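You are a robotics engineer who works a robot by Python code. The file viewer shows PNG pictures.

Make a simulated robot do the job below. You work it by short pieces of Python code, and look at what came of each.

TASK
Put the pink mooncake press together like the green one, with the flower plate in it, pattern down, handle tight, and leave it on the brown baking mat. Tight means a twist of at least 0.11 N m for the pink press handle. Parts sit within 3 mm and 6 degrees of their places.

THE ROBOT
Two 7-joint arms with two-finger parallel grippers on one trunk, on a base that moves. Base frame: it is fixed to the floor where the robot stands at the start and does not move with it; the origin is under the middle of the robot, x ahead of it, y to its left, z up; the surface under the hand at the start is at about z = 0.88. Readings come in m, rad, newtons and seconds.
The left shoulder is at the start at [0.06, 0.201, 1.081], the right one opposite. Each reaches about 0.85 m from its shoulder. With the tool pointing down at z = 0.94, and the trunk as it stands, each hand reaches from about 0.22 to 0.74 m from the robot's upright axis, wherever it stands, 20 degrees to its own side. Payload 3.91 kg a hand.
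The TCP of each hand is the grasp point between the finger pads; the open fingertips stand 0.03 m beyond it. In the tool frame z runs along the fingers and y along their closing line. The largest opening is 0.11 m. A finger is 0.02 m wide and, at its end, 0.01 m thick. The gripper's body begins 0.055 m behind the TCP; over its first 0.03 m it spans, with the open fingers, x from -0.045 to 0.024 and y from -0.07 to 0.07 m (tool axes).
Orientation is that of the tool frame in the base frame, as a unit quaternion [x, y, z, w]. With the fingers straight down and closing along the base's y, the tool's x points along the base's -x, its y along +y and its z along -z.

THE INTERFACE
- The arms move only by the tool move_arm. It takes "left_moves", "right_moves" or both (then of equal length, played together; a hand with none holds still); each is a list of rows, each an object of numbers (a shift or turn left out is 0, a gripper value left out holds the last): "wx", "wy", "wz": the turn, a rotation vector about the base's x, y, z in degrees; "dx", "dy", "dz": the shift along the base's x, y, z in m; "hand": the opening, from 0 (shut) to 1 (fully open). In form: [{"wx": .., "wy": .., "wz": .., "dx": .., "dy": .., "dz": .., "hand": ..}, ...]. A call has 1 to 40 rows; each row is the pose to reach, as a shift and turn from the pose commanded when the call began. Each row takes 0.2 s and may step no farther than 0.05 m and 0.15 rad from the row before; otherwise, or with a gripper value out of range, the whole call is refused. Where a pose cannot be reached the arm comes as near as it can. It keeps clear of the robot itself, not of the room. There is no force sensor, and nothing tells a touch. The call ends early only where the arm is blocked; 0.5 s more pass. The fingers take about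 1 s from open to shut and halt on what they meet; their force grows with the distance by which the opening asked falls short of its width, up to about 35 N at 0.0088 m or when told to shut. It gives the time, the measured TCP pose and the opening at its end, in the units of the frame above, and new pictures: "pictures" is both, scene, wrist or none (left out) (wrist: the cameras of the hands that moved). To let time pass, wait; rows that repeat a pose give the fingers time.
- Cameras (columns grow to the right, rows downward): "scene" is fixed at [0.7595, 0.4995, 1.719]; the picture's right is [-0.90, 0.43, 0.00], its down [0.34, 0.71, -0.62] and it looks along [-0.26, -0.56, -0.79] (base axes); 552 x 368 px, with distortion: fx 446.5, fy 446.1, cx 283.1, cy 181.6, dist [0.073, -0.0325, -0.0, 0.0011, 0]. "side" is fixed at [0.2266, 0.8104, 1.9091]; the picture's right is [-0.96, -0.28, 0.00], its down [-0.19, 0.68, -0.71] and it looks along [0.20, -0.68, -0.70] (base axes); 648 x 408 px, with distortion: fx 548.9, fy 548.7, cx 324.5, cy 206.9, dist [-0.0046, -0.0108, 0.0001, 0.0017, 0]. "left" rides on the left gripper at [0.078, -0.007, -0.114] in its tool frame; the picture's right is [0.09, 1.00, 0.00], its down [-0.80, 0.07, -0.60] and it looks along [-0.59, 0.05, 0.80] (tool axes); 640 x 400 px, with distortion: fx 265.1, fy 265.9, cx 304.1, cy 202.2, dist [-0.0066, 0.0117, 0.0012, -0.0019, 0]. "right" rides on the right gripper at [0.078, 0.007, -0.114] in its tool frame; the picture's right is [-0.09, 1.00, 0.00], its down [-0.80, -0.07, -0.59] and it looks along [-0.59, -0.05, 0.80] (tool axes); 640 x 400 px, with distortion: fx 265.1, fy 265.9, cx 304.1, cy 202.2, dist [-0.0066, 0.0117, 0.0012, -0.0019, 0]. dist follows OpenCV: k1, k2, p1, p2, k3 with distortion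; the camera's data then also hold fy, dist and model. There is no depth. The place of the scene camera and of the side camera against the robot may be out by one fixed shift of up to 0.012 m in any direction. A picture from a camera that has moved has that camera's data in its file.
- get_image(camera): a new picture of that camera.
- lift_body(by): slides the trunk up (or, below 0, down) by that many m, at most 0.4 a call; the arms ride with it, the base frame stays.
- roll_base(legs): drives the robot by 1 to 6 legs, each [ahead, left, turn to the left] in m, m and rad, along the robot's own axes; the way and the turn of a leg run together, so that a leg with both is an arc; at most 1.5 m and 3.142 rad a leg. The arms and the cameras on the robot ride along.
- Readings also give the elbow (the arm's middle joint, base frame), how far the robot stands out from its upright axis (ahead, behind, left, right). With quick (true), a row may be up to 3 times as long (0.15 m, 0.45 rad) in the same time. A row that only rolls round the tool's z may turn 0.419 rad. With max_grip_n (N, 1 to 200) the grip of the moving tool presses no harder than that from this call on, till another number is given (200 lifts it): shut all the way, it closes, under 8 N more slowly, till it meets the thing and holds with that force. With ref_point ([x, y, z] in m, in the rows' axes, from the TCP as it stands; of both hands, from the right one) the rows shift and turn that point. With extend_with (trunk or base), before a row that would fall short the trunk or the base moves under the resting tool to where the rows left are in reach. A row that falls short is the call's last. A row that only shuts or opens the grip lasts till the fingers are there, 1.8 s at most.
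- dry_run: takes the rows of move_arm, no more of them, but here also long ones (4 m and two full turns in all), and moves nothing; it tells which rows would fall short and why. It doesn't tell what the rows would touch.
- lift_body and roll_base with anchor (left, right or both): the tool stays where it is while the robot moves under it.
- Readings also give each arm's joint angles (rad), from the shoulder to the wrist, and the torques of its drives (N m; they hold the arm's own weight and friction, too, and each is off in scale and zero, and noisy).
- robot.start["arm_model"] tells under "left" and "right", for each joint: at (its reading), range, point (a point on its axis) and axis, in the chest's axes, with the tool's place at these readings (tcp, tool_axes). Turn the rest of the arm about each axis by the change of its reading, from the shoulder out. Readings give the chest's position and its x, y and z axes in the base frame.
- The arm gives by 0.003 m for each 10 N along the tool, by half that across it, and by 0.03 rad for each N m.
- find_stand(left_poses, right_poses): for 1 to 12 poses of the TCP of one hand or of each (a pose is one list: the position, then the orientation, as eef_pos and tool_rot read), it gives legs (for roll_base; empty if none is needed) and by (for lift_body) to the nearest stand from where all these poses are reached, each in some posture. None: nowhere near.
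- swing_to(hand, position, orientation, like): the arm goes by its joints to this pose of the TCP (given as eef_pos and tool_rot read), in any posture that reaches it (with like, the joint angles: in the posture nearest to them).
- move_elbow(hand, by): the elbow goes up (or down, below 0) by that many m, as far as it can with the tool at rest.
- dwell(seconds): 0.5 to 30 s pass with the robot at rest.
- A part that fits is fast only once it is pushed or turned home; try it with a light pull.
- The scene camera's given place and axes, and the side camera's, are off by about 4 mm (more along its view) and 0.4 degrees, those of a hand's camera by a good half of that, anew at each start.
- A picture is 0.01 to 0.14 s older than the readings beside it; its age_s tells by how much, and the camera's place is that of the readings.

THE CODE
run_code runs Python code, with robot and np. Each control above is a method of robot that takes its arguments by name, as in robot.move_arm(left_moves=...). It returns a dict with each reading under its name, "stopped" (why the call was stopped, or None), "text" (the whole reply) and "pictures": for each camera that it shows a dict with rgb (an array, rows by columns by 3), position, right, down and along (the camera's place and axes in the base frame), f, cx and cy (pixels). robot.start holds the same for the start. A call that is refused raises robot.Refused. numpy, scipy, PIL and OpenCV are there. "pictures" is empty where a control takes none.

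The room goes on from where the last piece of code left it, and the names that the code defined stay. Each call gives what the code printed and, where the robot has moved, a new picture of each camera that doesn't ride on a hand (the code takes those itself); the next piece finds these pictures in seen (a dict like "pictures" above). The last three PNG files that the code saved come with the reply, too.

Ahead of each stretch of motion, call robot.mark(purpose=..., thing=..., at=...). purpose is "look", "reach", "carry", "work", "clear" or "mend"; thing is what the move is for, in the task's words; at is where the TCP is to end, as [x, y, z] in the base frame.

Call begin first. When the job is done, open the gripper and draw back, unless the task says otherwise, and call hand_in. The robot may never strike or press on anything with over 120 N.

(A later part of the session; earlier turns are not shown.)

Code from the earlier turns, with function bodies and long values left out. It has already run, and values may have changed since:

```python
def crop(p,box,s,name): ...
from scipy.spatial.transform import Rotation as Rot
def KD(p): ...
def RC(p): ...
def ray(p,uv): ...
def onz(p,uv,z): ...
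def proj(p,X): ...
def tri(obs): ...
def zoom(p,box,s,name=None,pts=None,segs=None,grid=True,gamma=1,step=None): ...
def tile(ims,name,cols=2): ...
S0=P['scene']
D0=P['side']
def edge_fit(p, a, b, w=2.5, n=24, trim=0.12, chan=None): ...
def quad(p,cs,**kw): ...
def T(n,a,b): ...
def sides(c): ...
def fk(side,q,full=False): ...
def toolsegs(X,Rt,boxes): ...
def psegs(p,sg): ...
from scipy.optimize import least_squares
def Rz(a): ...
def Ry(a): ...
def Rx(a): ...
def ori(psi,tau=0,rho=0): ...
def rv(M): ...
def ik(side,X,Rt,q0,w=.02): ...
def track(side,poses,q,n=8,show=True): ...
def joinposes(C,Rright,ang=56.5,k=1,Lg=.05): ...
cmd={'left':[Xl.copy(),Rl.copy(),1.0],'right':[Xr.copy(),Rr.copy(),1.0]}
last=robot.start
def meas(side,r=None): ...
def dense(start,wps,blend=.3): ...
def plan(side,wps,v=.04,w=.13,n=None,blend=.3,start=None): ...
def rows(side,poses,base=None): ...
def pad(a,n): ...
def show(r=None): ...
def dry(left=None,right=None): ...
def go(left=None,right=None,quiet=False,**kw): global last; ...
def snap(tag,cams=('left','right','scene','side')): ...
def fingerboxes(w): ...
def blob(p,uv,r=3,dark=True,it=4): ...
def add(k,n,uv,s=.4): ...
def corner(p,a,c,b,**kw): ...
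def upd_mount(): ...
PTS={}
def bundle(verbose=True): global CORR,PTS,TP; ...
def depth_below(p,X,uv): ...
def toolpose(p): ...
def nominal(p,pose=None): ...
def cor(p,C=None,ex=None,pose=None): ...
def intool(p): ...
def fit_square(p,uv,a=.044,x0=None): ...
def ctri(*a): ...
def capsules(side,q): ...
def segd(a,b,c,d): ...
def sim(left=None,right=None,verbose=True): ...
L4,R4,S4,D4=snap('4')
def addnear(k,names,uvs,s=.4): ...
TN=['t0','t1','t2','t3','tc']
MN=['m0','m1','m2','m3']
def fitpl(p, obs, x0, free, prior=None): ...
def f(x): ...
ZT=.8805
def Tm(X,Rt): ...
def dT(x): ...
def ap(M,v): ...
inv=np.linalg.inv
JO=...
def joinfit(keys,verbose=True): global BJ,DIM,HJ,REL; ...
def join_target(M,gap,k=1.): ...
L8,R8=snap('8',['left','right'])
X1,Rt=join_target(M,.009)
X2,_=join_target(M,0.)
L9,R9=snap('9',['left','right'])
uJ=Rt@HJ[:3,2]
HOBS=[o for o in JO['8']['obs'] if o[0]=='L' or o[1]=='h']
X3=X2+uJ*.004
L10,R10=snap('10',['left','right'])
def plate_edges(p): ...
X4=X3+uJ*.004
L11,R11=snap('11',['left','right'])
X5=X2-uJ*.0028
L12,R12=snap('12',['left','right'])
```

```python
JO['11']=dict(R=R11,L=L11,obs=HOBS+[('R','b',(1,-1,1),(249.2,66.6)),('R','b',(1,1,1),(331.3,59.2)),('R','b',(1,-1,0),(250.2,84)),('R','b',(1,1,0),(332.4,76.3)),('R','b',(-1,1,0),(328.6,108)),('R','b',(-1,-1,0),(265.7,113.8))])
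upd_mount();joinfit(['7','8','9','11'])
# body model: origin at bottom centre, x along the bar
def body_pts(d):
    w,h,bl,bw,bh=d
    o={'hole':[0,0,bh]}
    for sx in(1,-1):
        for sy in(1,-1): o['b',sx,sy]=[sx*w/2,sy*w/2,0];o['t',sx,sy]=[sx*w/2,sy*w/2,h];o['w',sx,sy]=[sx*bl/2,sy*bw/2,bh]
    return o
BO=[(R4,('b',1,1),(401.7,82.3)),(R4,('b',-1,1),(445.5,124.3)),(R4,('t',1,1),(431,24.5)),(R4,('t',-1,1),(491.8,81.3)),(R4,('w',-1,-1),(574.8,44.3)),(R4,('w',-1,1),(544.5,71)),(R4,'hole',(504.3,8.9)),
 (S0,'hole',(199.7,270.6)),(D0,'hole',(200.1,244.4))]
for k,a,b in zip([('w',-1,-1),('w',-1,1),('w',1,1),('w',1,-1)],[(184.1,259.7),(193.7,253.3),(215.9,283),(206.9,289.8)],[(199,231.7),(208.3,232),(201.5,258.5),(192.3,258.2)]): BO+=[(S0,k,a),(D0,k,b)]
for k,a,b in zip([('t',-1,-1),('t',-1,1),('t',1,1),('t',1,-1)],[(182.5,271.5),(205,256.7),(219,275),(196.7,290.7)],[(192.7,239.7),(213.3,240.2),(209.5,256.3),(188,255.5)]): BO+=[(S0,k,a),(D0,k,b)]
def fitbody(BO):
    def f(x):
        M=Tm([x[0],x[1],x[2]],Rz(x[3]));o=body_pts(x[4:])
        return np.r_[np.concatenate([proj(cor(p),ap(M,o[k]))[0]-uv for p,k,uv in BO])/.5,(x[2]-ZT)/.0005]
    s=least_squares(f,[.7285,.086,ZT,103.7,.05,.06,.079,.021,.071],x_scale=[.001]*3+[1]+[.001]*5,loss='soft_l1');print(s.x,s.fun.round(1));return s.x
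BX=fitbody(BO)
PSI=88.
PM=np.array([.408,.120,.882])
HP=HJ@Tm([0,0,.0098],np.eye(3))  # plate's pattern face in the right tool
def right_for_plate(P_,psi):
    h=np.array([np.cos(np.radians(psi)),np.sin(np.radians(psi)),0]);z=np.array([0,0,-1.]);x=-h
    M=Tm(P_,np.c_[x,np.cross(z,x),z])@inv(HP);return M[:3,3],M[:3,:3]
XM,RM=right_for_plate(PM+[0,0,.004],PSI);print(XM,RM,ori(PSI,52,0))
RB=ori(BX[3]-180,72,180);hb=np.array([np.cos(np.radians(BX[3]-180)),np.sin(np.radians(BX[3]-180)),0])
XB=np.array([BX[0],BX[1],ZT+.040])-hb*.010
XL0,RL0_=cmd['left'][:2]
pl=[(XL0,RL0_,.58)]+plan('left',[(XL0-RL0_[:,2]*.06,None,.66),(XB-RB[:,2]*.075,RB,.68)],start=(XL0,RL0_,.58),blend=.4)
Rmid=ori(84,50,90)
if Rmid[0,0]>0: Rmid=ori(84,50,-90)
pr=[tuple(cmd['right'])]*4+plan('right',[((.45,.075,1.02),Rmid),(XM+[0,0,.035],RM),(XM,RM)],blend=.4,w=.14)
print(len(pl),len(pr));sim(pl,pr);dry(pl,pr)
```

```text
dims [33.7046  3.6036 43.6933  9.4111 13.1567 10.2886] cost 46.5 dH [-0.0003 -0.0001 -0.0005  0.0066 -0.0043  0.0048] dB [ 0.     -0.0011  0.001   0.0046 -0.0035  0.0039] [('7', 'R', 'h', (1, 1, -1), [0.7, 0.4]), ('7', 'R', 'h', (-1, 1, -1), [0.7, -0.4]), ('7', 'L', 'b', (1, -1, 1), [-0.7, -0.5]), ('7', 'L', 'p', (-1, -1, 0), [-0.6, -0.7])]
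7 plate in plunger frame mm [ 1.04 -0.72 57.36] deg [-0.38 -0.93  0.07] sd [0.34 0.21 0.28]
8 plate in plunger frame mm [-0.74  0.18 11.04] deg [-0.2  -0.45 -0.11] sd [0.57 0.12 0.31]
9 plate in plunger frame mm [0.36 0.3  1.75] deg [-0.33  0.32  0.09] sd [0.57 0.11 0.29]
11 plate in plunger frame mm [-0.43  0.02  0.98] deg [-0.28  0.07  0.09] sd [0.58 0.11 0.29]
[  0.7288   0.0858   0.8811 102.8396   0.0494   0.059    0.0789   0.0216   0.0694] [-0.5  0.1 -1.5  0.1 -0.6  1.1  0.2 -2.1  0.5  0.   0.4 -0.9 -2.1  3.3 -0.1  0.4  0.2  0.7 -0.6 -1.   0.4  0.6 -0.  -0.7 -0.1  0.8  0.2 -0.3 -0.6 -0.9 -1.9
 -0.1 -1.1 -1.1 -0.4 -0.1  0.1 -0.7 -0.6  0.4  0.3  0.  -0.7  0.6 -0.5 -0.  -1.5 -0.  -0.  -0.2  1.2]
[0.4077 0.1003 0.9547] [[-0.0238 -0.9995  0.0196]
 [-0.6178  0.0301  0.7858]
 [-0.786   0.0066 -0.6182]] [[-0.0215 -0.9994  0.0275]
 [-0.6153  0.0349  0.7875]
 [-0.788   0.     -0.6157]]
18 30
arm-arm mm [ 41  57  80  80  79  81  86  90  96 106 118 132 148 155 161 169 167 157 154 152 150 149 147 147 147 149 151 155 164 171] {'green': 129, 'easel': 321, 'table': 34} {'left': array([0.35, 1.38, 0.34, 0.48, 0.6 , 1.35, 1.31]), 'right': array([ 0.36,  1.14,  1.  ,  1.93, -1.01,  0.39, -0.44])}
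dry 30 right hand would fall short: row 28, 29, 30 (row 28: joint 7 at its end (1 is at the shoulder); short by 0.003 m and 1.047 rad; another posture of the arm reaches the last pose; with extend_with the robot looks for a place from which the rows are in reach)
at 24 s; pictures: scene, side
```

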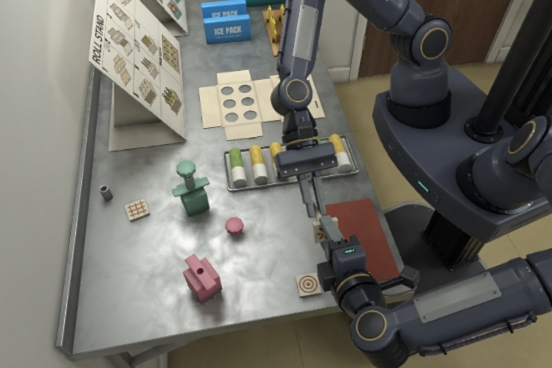

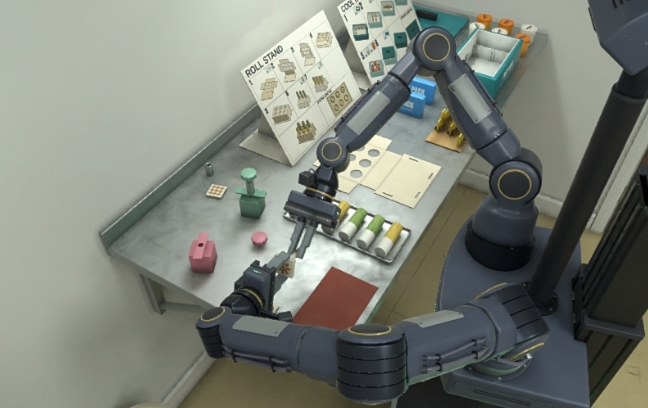

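```python
def rows(side,poses,base=None):
    X0,Ra=(base or cmd[side])[:2];o=[];prev=np.zeros(3)
    for X,Rt,h in poses:
        w=rv(Rt@Ra.T);n=np.linalg.norm(w)
        if n>1e-6: w=min([w/n*(n+2*np.pi*k) for k in(-1,0,1)],key=lambda v:np.linalg.norm(v-prev))
        prev=w;w=np.degrees(w);d=X-X0
        o.append(dict(dx=float(d[0]),dy=float(d[1]),dz=float(d[2]),wx=float(w[0]),wy=float(w[1]),wz=float(w[2]),hand=float(np.clip(h,0,1))))
    return o
print([round(np.linalg.norm([r['wx'],r['wy'],r['wz']])) for r in rows('right',pr)])
r_=dry(pl,pr)
print(dry(plan('left',[(XB-RB[:,2]*.075,RB),(XB,RB)],blend=0))['text'])
```

```text
[0, 0, 0, 0, 4, 12, 19, 27, 35, 43, 50, 58, 66, 73, 81, 89, 97, 104, 112, 120, 127, 135, 143, 151, 158, 166, 174, 181, 185, 185]
dry 30 every row is in reach
dry 18 every row is in reach
every row is in reach
at 24 s; pictures: scene, side
```

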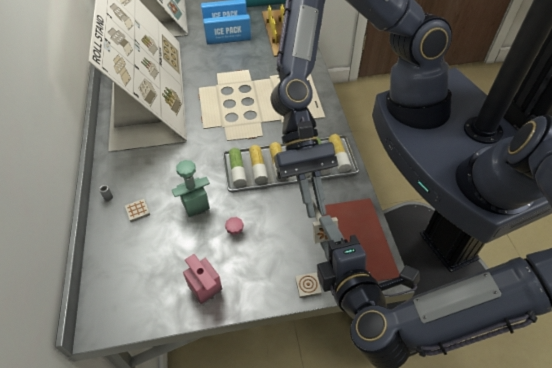

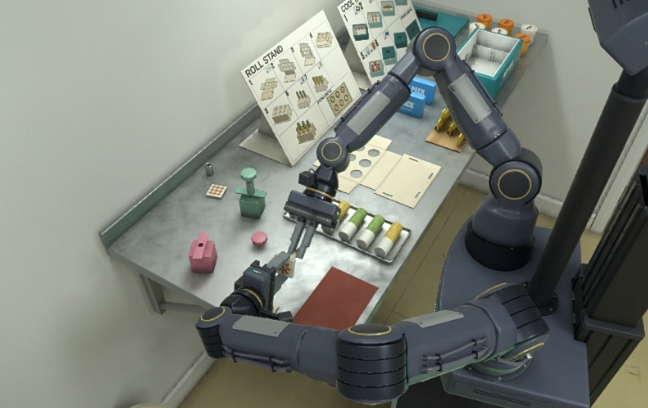

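```python
robot.mark(purpose='clear',thing='flower plate',at=(XL0-RL0_[:,2]*.06).tolist())
go(left=[pl[0]],quiet=True);print(last['left_width'])
robot.mark(purpose='carry',thing='plunger with flower plate to the brown baking mat (left hand reaches for the pink body)',at=XM.tolist())
go(pl[1:],pr[1:])
L13,R13,S13,D13=snap('13')
tile([zoom(R13,(0,0,640,260),2),zoom(L13,(0,0,640,260),2)],'a.png',1)
```

```text
0.0639
t 31.1 stopped None
left  [0.71   0.163  0.9427] err mm [-0.7 -2.  -1. ] deg [ 0.08 -0.04 -0.05] w 0.0741 
      q [0.335, 1.346, 0.262, 0.536, 0.684, 1.337, 1.276] tq [-4.87, -24.85, 2.23, -3.28, 0.91, 0.39, 0.0] elb [0.3697, 0.3299, 1.1139]
right [0.4066 0.1014 0.9532] err mm [-1.1  1.1 -1.5] deg [-0.1   0.22 -0.06] w 0.0102 
      q [0.365, 1.134, 1.004, 1.939, -1.031, 0.384, -0.405] tq [-6.7, -9.51, 4.12, -1.65, 0.18, -0.72, 0.01] elb [0.3456, -0.3508, 1.1753]
chest [0.0025, 0.0005, 1.0811] [-0.0013, 0.0034, -0.0]
at 31 s; pictures: scene, side, a.png
```

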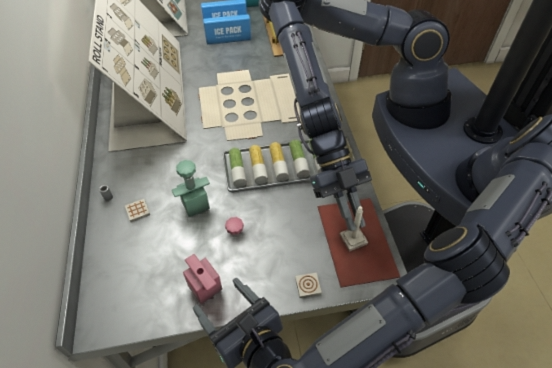

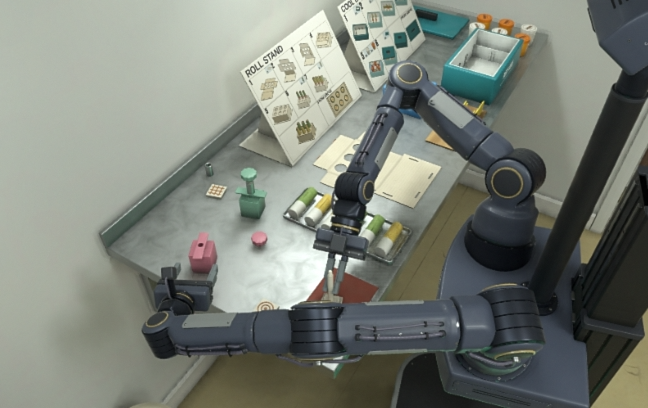

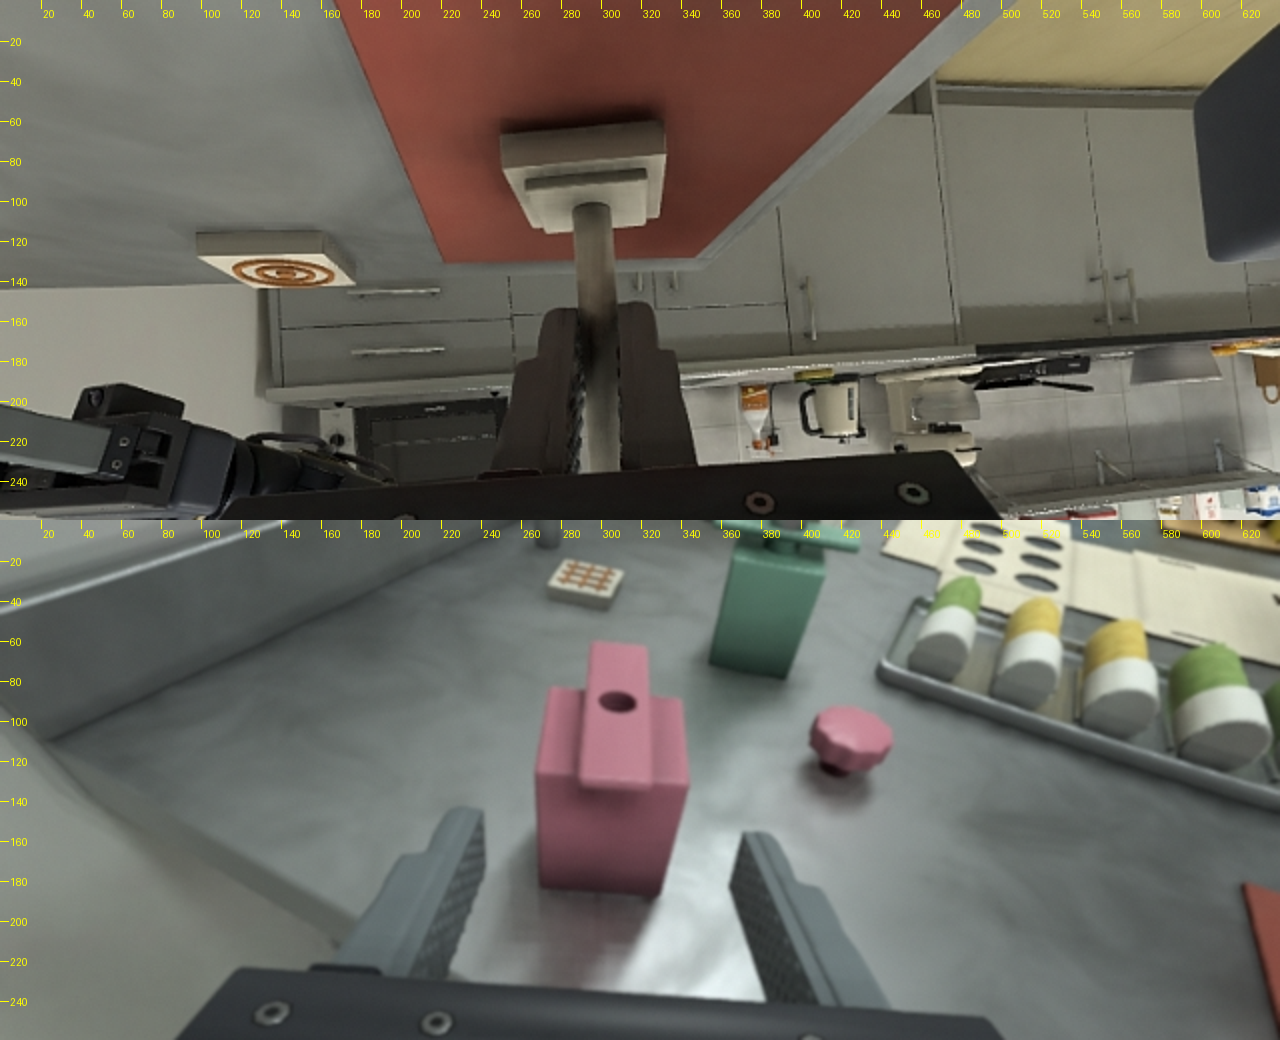

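```python
tile([zoom(L13,(255,52,355,197),9),zoom(L13,(395,80,455,140),9)],'a.png')
tile([zoom(R13,(90,50,360,150),5),zoom(L13,(255,0,435,85),7.5)],'b.png',1)
Xm,Rm=toolpose(R13);Mp=Tm(Xm,Rm)@HP;print(Mp)
```

```text
[[-0.0361 -0.9993 -0.0042  0.4078]
 [-0.9993  0.0361 -0.0011  0.1199]
 [ 0.0013  0.0042 -1.      0.8852]
 [ 0.      0.      0.      1.    ]]
at 31 s; pictures: a.png, b.png
```

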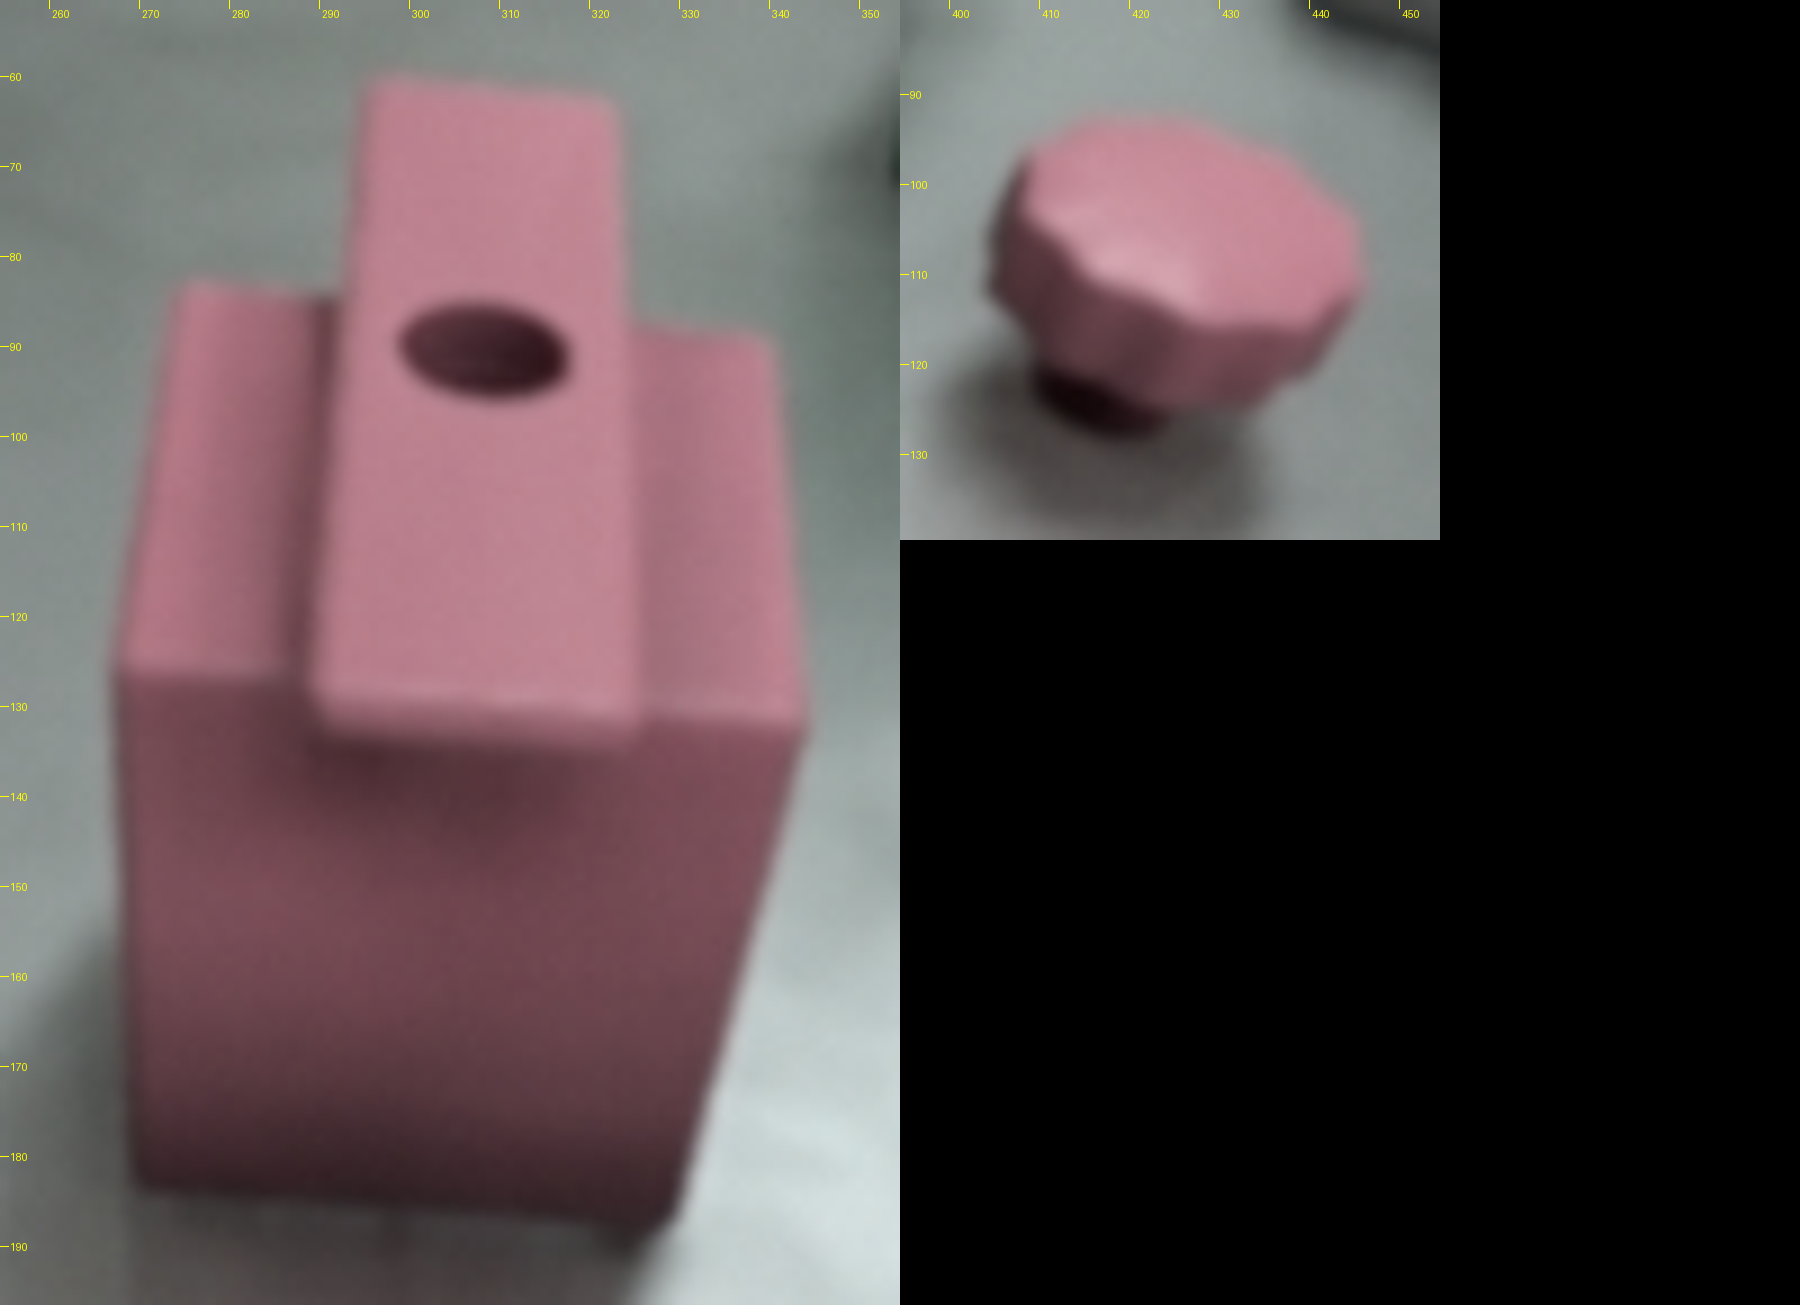

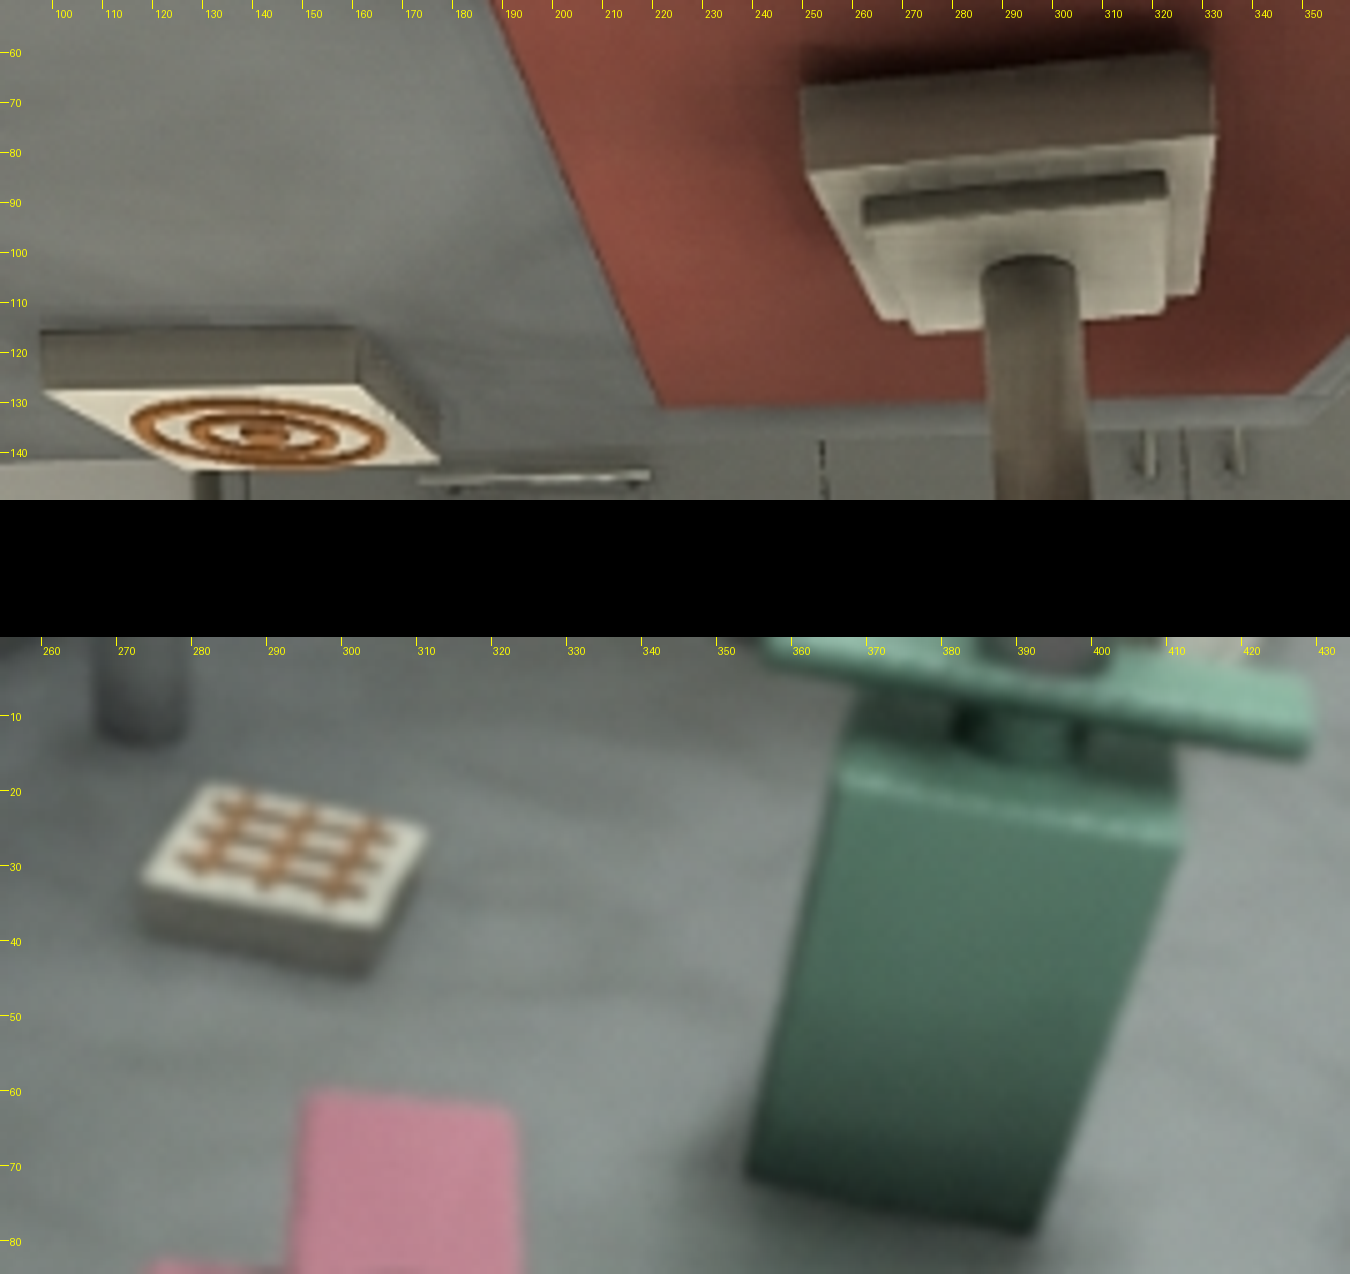

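```python
add('13left','hole',(308.3,90.5),.3);add('13left','knob',(427,103.7),1.)
addnear('13right',TN[:4],[(97.8,127.6),(161.5,126.2),(177.7,141.8)],.4)
addnear('13right',MN,[(221.5,131.3),(347.5,128.3)],.5)
addnear('13left',MN,[(620,180.7)],.8)
add('13left','sprb',(273.3,10.3),.7);add('0scene','sprb',(107.8,196.8),.7);add('0side','sprb',(209.5,173.8),.7)
add('13left','grid',(292.7,27.7),.4);add('0scene','grid',(137,209.6),.5);add('0side','grid',(216.4,190.2),.5)
bundle()
BO+=[(L13,'hole',(308.3,90.5)),(L13,('w',-1,-1),(294.8,59.3)),(L13,('w',-1,1),(323.2,61.8)),(L13,('w',1,-1),(288.8,128.3)),(L13,('w',1,1),(325.9,131)),(L13,('t',-1,-1),(274,82.3)),(L13,('t',-1,1),(340.7,88.3)),(L13,('t',1,-1),(266.6,125.5)),(L13,('t',1,1),(344.6,131.7)),(L13,('b',1,-1),(269.2,184)),(L13,('b',1,1),(329.7,188))]
BX=fitbody(BO)
Xm,Rm=toolpose(R13);Mp=Tm(Xm,Rm)@HP;print(Mp[:3,3],PTS['m0'])
```

```text
13right t0 [0.6 0.7]
13right t3 [0.8 0.8]
13right t2 [1.  0.5]
13right m3 [ 0.2 -0.4]
13right m2 [ 0.4 -0.5]
13left m0 [-2.3  0.4]
scene [6.7 2.1 5.2] [ 0.02 -0.11 -0.13] sd [3.3 3.1 1.7]
side [3.  5.  0.4] [ 0.07 -0.08 -0.02] sd [4.1 4.3 2.4]
left [ 0.1 -0.4  3. ] [-0.01  0.01  0.13] sd [0.2 0.3 0.4]
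right [ 2.  -2.  -3.2] [ 0.03 -0.23 -0.01] sd [0.2 0.3 0.4]
tool pts [ 0.0093  0.0009  0.0296  0.0233  0.0252  0.0459 -0.0646]
f0 [ 0.5279 -0.0352  0.8896] [0.3 0.3 0.4]
f1 [0.5317 0.0085 0.8895] [0.3 0.3 0.4]
f2 [0.4878 0.0122 0.8895] [0.3 0.3 0.4]
f3 [ 0.4843 -0.0315  0.8895] [0.3 0.3 0.4]
fc [ 0.5079 -0.0116  0.8898] [0.3 0.3 0.4]
grid [ 0.8029 -0.1493  0.8916] [0.9 2.4 1.4]
h1 [0.6368 0.1368 0.9141] [0.4 0.5 0.7]
h2 [0.6063 0.1504 0.914 ] [0.4 0.5 0.7]
hole [0.7283 0.0862 0.9517] [0.4 0.4 0.4]
knob [ 0.6259 -0.0127  0.9043] [0.7 1.1 1.1]
m0 [0.4347 0.0082 0.8821] [0.3 0.4 0.4]
m1 [0.3135 0.0405 0.8821] [0.4 0.5 0.4]
m2 [0.3651 0.2342 0.8821] [0.4 0.5 0.4]
m3 [0.4861 0.202  0.8821] [0.3 0.3 0.3]
sprb [ 0.8541 -0.2182  0.8823] [1.5 3.2 1.9]
spring [ 0.8541 -0.2183  0.9162] [1.5 3.8 3.8]
t0 [0.5579 0.1445 0.8895] [0.3 0.3 0.3]
t1 [0.5691 0.1869 0.8895] [0.3 0.4 0.4]
t2 [0.5268 0.1981 0.8895] [0.3 0.3 0.3]
t3 [0.5155 0.1556 0.8895] [0.3 0.3 0.3]
tc [0.5423 0.1713 0.89  ] [0.3 0.3 0.3]
tip [0.5786 0.0464 0.885 ] [0.4 0.4 1.2]
cost 44.93619536206381 346 [('0left', '#p0', [1.2, 0.1]), ('0left', '#p1', [1.3, 0.0]), ('0right', '#p1', [0.6, -0.9]), ('2left', '#p1', [-0.4, 1.1]), ('2left', '#p3', [-0.3, -0.7]), ('4right', '#p3', [1.1, 0.5])]
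[  0.7281   0.0859   0.8817 103.0368   0.0498   0.0587   0.0789   0.0214   0.0695] [-2.3  0.2 -1.9  1.  -3.   1.2 -0.3 -0.9  1.7 -1.1  2.  -2.  -2.   1.8  0.2  0.   0.4  0.4 -0.3 -1.4  0.7  0.3  0.  -1.1  0.1  0.4  0.7 -0.7 -0.3 -1.1 -1.3
 -0.6 -0.7 -1.3 -0.4 -0.2  0.3 -0.9 -0.3 -0.1  0.9 -0.2  0.1  0.3  0.1  0.  -1.   0.1  0.1 -0.1 -0.1  0.8  0.   0.5 -0.1  1.3 -0.3 -0.1 -0.7  0.8  0.4 -0.5
 -1.3  0.1  1.  -0.9 -0.7 -0.   0.  -0.9 -0.2  0.   2.5]
[0.4077 0.12   0.8852] [0.4347 0.0082 0.8821]
at 31 s; pictures: none, as the robot has not moved
```

```python
RB=ori(BX[3]-180,72,180);hb=np.array([np.cos(np.radians(BX[3]-180)),np.sin(np.radians(BX[3]-180)),0])
XB=np.array([BX[0],BX[1],ZT+.041])-hb*.010
eL=toolpose(L13)[0]-cmd['left'][0];print(eL)
pl=plan('left',[(XB-eL*.6,RB,.62)],v=.02)
XM2=cmd['right'][0]-[0,0,.0036]
pr=plan('right',[(XM2,RM)],n=len(pl))
robot.mark(purpose='carry',thing='plunger with flower plate onto the brown baking mat (left hand reaches for the pink body)',at=XM2.tolist())
go(pl,pr)
L14,R14=snap('14',['left','right'])
print((Tm(*toolpose(R14))@HP)[:3,3],toolpose(L14)[0]-XB)
Mb=Tm(BX[:3],Rz(BX[3]))
tile([zoom(R14,(160,30,440,170),4),zoom(L14,(160,40,440,240),4,pts=proj(cor(L14),ap(Mb,list(body_pts(BX[4:]).values()))))],'a.png',1)
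```

```text
[-0.0009 -0.0023  0.0005]
t 33.9 stopped None
left  [0.726  0.0949 0.9216] err mm [-0.4 -2.1  0.4] deg [-0.03  0.34 -0.14] w 0.0691 
      q [0.236, 1.45, 0.267, 0.461, 0.689, 1.251, 1.307] tq [-4.86, -25.0, 2.1, -3.39, 0.88, 0.29, 0.01] elb [0.3861, 0.2899, 1.0914]
right [0.4068 0.1011 0.954 ] err mm [-0.9  0.8  2.9] deg [ 0.26  0.07 -0.13] w 0.0102 
      q [0.365, 1.138, 1.0, 1.939, -1.035, 0.375, -0.408] tq [-5.48, -8.54, 2.37, -1.26, 0.02, -0.05, 0.06] elb [0.3471, -0.3532, 1.1731]
chest [0.0025, 0.0008, 1.0802] [-0.0013, 0.0034, -0.0]
[0.4081 0.1201 0.8849] [-0.0005 -0.0003  0.0001]
at 34 s; pictures: scene, side, a.png
```

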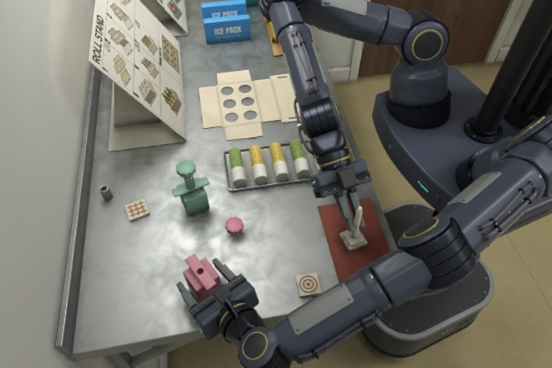

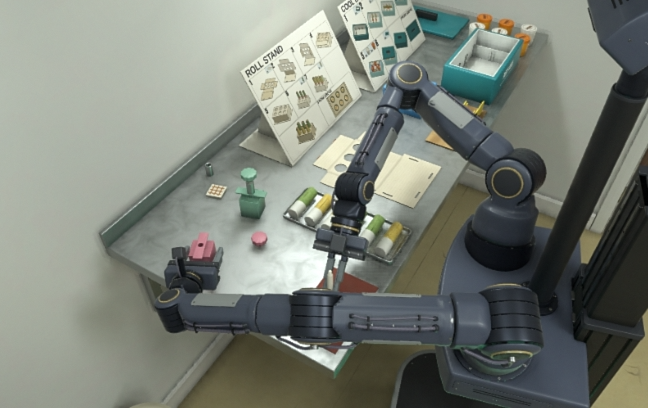

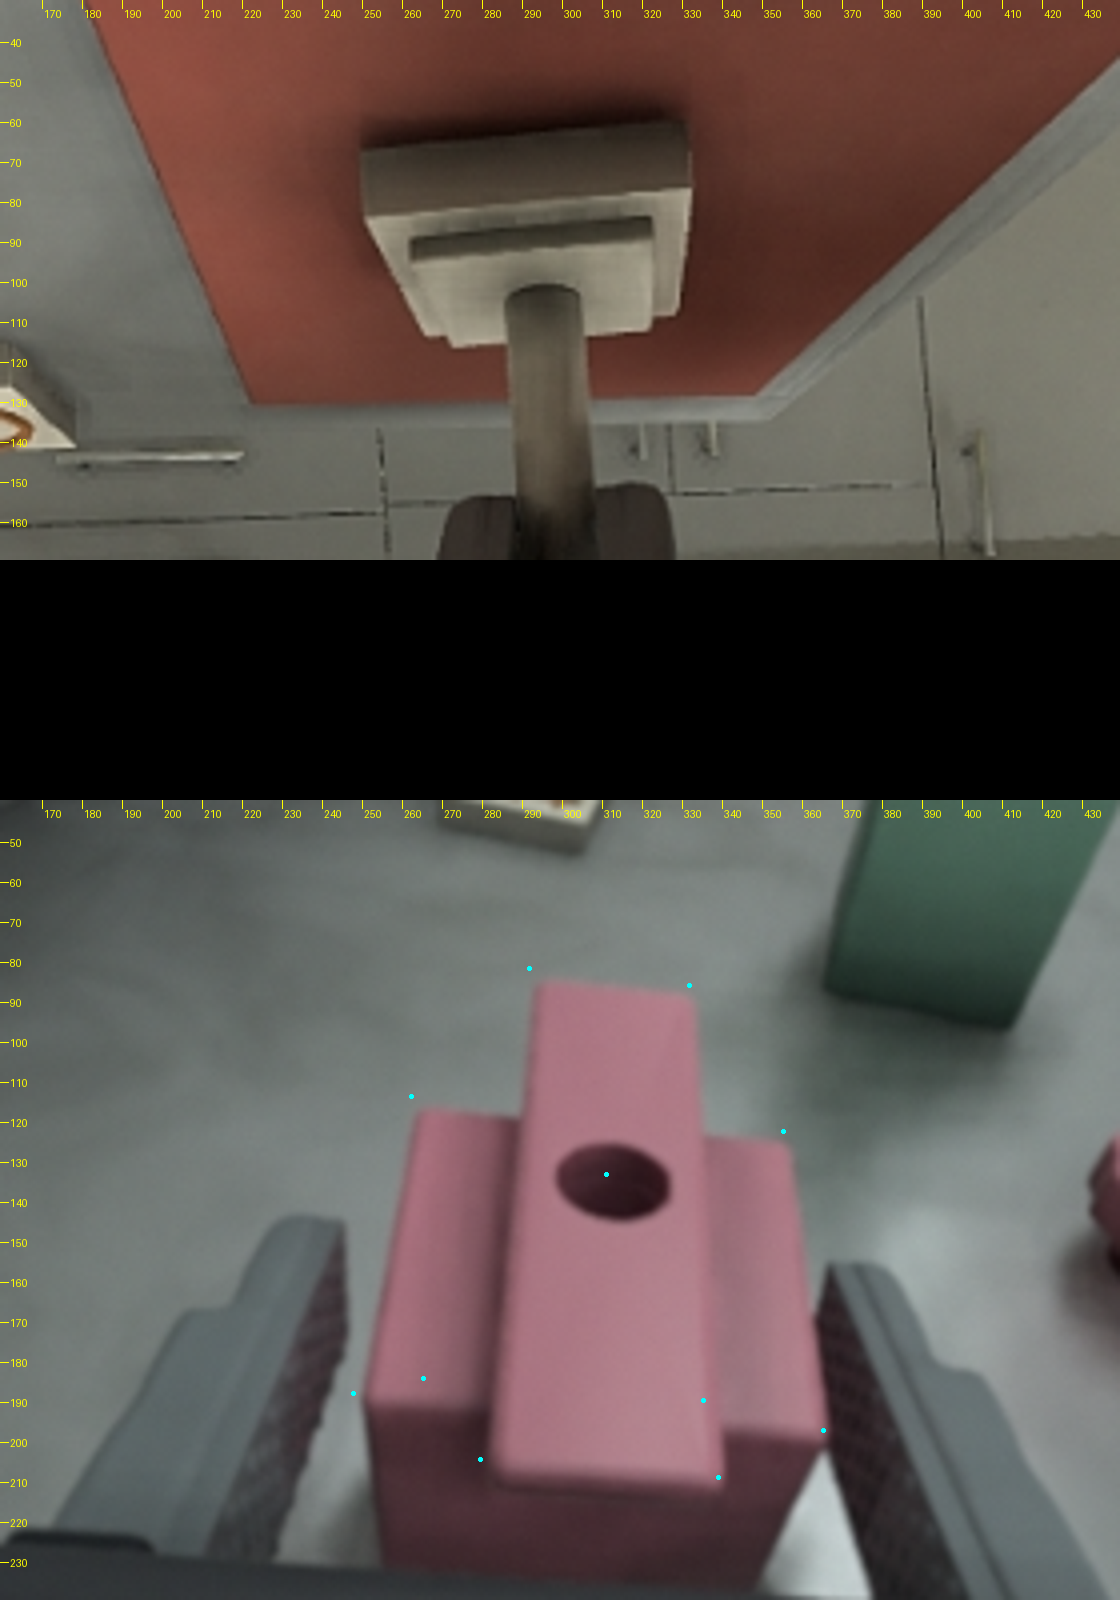

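```python
XR0=cmd['right'][0]+[0,0,.002]
robot.mark(purpose='clear',thing='plunger (left hand grips the pink body)',at=(XR0-RM[:,2]*.06).tolist())
XLb=cmd['left'][0]+RB[:,1]*.0006
go([(XLb,RB,.55),(XLb,RB,0.)],[(XR0,RM,0.),(XR0,RM,.36)])
L15,R15=snap('15',['left','right'])
tile([zoom(R15,(200,45,400,185),6),zoom(L15,(210,70,410,240),6)],'a.png',1)
SP=np.array([.8541,-.2183,ZT]);RS=ori(-2,50,0);XS=SP+[0,0,.020]-RS[:,2]*.020
XSP=XS-RS[:,2]*.065
pr=plan('right',[(XR0-RM[:,2]*.085,None),((.50,-.17,1.06),ori(30,48)),((.70,-.222,1.03),ori(0,48)),(XSP,RS)],blend=.45)
print(len(pr));sim(None,pr);dry(None,pr+[(XS,RS,.36)])
```

```text
t 35.5 stopped None
left  [0.7246 0.0976 0.9203] err mm [-1.2  0.7 -0.9] deg [ 0.11  0.11 -0.06] w 0.0502 
      q [0.239, 1.445, 0.269, 0.473, 0.689, 1.246, 1.299] tq [-5.16, -25.32, 2.17, -3.33, 0.95, 0.31, 0.03] elb [0.387, 0.2892, 1.0926]
right [0.4067 0.101  0.9536] err mm [-1.   0.7  0.5] deg [-0.17  0.29 -0.02] w 0.0391 
      q [0.361, 1.134, 0.998, 1.937, -1.031, 0.384, -0.405] tq [-6.07, -9.23, 4.17, -1.82, 0.15, -0.72, -0.05] elb [0.3443, -0.3522, 1.1782]
chest [0.0028, 0.0008, 1.0802] [-0.0013, 0.0034, -0.0]
20
arm-arm mm [146 157 178 202 216 232 247 257 267 264 259 253 245 241 240 238 223 208 201 198] {'green': -15, 'easel': 25, 'table': 14} {'left': array([0.24, 1.44, 0.27, 0.47, 0.69, 1.25, 1.3 ]), 'right': array([ 0.1 ,  1.09,  0.2 ,  0.98, -1.26,  0.37,  0.83])}
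dry 21 every row is in reach
at 36 s; pictures: scene, side
```

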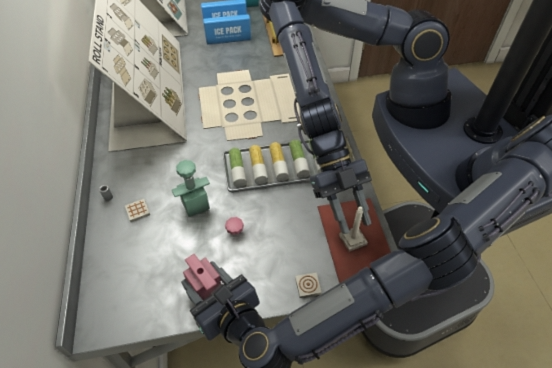

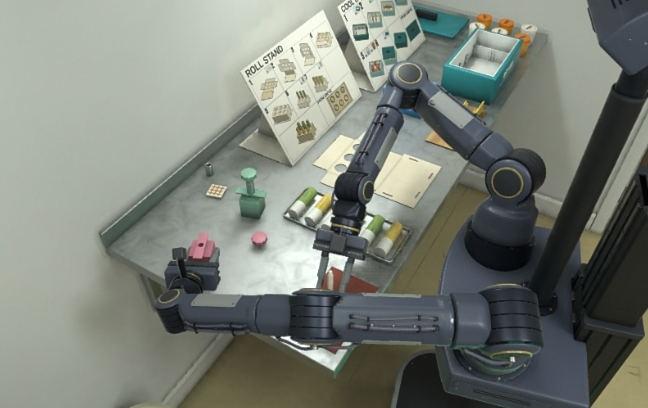

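View /workdir/runs/start0/a.png

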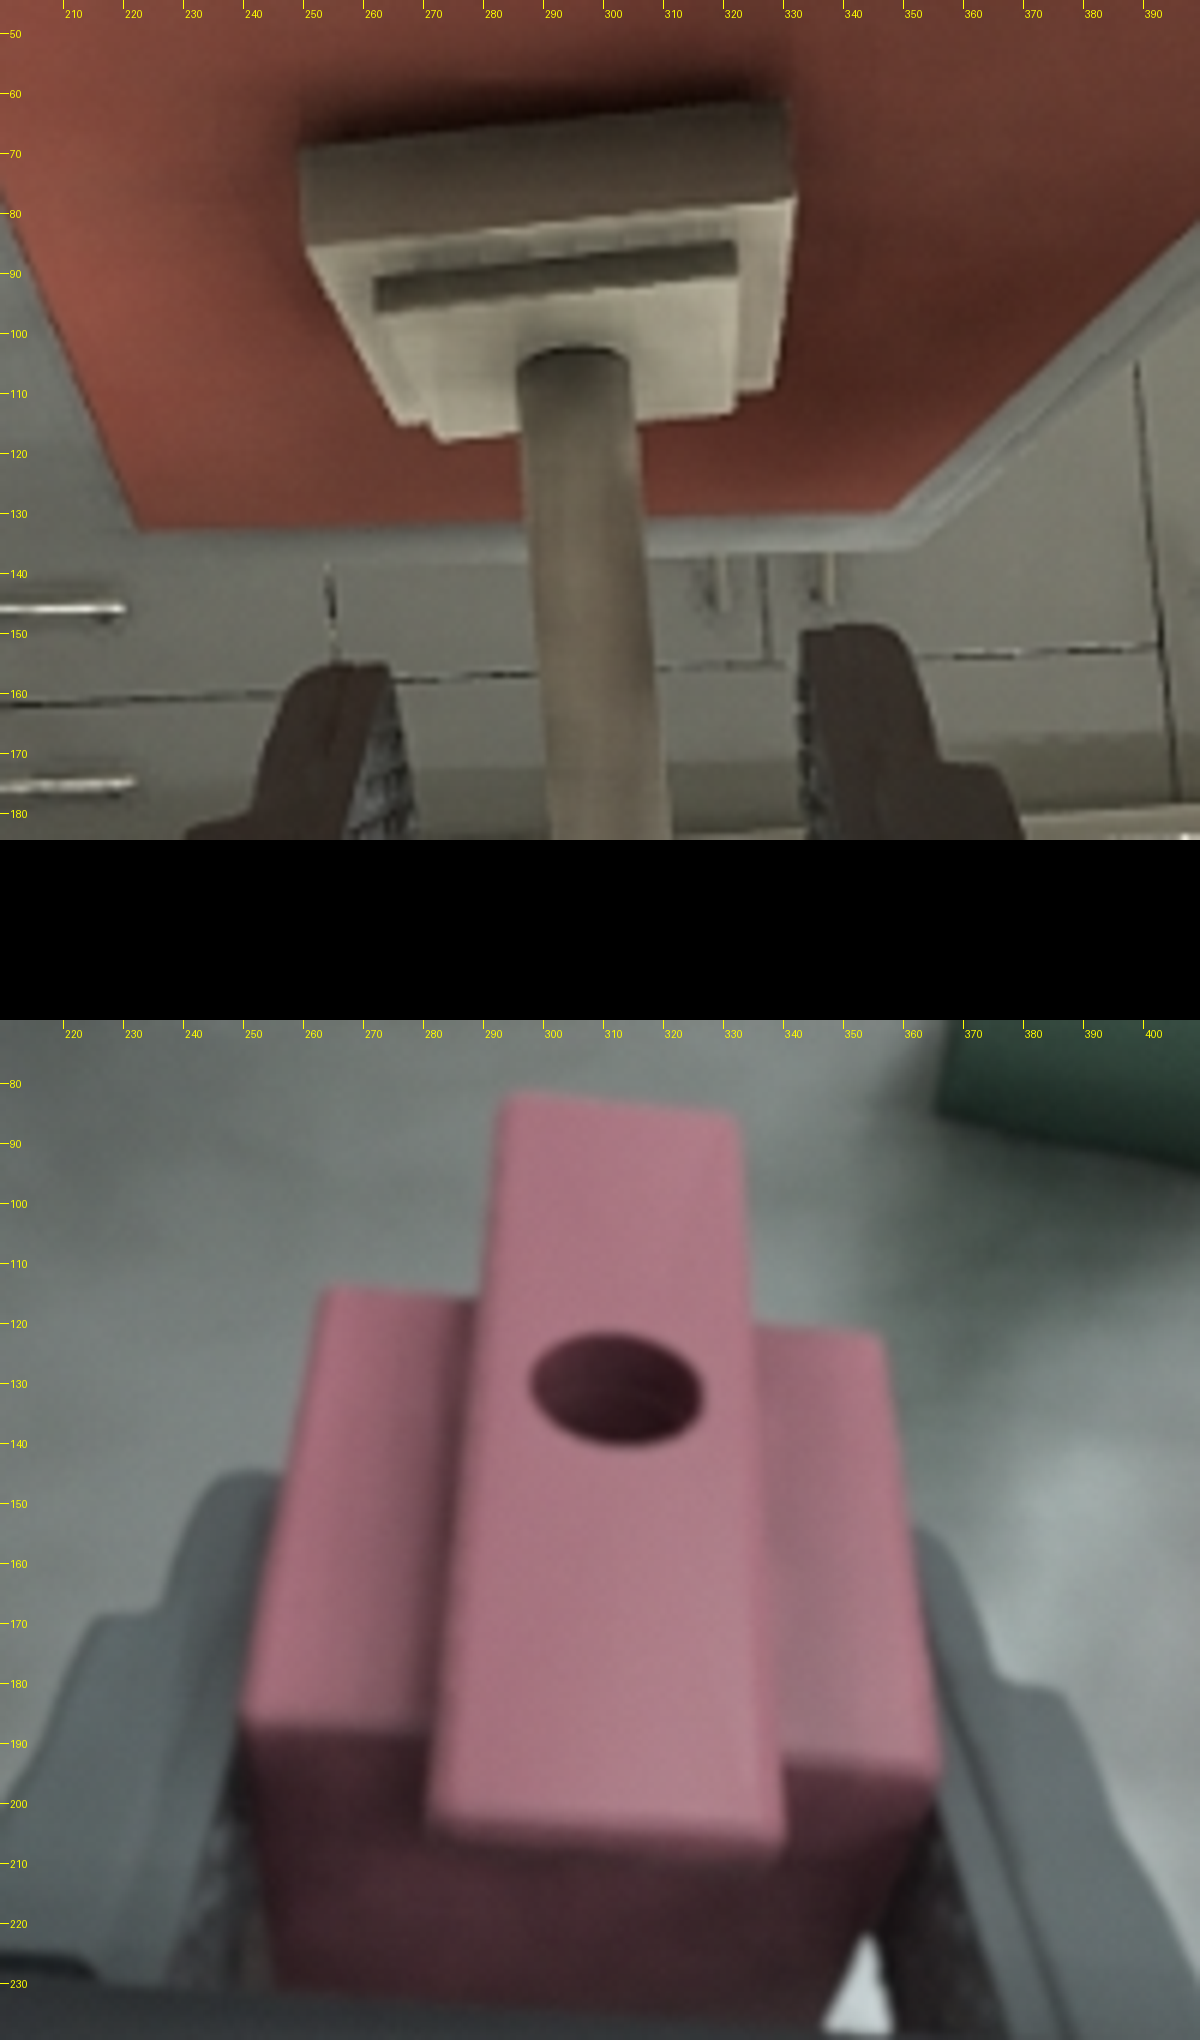

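```python
def boxpts(lo,hi,d=.008):
    ax=[np.linspace(a,b,max(2,int((b-a)/d)+1)) for a,b in zip(lo,hi)];g=np.array(np.meshgrid(*ax,indexing='ij')).reshape(3,-1).T
    return g[((g==np.array(lo))|(g==np.array(hi))).any(1)]
def cyl(r,z0,z1,d=.008): return np.array([[r*np.cos(a),r*np.sin(a),z] for a in np.linspace(0,6.283,int(6.283*r/d)+4) for z in np.linspace(z0,z1,int((z1-z0)/d)+2)])
def handpts(h):
    w=h*.055
    return np.vstack([boxpts((-.024,-.07,-.11),(.024,.07,-.055)),boxpts((-.046,-.028,-.11),(-.02,.028,-.055)),cyl(.042,-.17,-.11),boxpts((.06,-.025,-.145),(.105,.025,-.102)),boxpts((.03,-.012,-.15),(.07,.012,-.115)),
      boxpts((-.01,w,0),(.01,w+.01,.03)),boxpts((-.01,-w-.01,0),(.01,-w,.03)),boxpts((-.011,w,-.055),(.011,w+.017,0)),boxpts((-.011,-w-.017,-.055),(.011,-w,0))])
from scipy.spatial import cKDTree
GC=np.array([.6815,-.1135,ZT])
ENV={'green':np.vstack([boxpts((-.025,-.025,0),(.025,.025,.06),.004),boxpts((-.04,-.011,.064),(.04,.011,.071),.004),cyl(.01,.07,.12,.004),cyl(.021,.12,.139,.004)])+GC,
 'easel':np.array([np.array([.642,-.309,ZT])+a*np.array([.143,-.039,.264])+b*np.array([-.26,-.966,0]) for a in np.linspace(0,1,60) for b in np.linspace(0,.2,30)]),
 'tray':boxpts((0,-.13,0),(.32,0,.04))@Rz(-15).T+[.294,-.036,ZT],'grid':boxpts((-.03,-.03,0),(.03,.03,.01))+[.803,-.149,ZT],'knob':cyl(.021,0,.025,.004)+[.626,-.0127,ZT],
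 'rod':cyl(.006,0,.124,.004)+PM}
TREE={k:cKDTree(v) for k,v in ENV.items()}
def fine(side,pl,q=None):
    q=np.array(last[side+'_joint angles']) if q is None else q;o={k:[] for k in TREE};zs=[]
    pl=[tuple(cmd[side])]+list(pl);pp=[]
    for a,b in zip(pl,pl[1:]): pp+=[((a[0]+b[0])/2,Rot.from_matrix([a[1],b[1]]).mean().as_matrix(),b[2]),b]
    for X,Rt,h in pp:
        q=ik(side,X,Rt,q)[0];pts=fk(side,q,True)[2];H=handpts(h)@Rt.T+X;arm=pts[5]+(pts[3]-pts[5])*np.linspace(0,1,20)[:,None];zs.append(H[:,2].min()-ZT)
        for k,t in TREE.items(): o[k].append(min(t.query(H)[0].min(),t.query(arm)[0].min()-.055))
    print({k:(round(min(v)*1e3),int(np.argmin(v))//2) for k,v in o.items()},'table',round(min(zs)*1e3),q.round(2))
fine('right',pr+[(XS,RS,.36)])
for psi_ in(-2,3,6):
    RS=ori(psi_,50,0);XS=SP+[0,0,.020]-RS[:,2]*.020;XSP=XS-RS[:,2]*.065
    pr=plan('right',[(XR0-RM[:,2]*.085,None),((.49,-.16,1.07),ori(30,48)),((.69,-.232,1.06),ori(psi_,48)),(XSP,RS)],blend=.45)
    fine('right',pr+[(XS,RS,.36)])
```

```text
{'green': (9, 19), 'easel': (39, 17), 'tray': (20, 0), 'grid': (15, 20), 'knob': (152, 0), 'rod': (14, 0)} table 6 [ 0.13  1.36  0.35  0.57 -1.11  0.46  0.48]
{'green': (10, 19), 'easel': (38, 17), 'tray': (21, 0), 'grid': (15, 20), 'knob': (152, 0), 'rod': (14, 0)} table 6 [ 0.15  1.37  0.43  0.57 -1.19  0.47  0.5 ]
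{'green': (23, 19), 'easel': (29, 17), 'tray': (21, 0), 'grid': (15, 20), 'knob': (152, 0), 'rod': (14, 0)} table 6 [ 0.19  1.37  0.52  0.56 -1.12  0.47  0.29]
{'green': (30, 17), 'easel': (22, 19), 'tray': (21, 0), 'grid': (15, 20), 'knob': (152, 0), 'rod': (14, 0)} table 6 [ 0.22  1.38  0.58  0.55 -1.08  0.48  0.15]
at 36 s; pictures: none, as the robot has not moved
```

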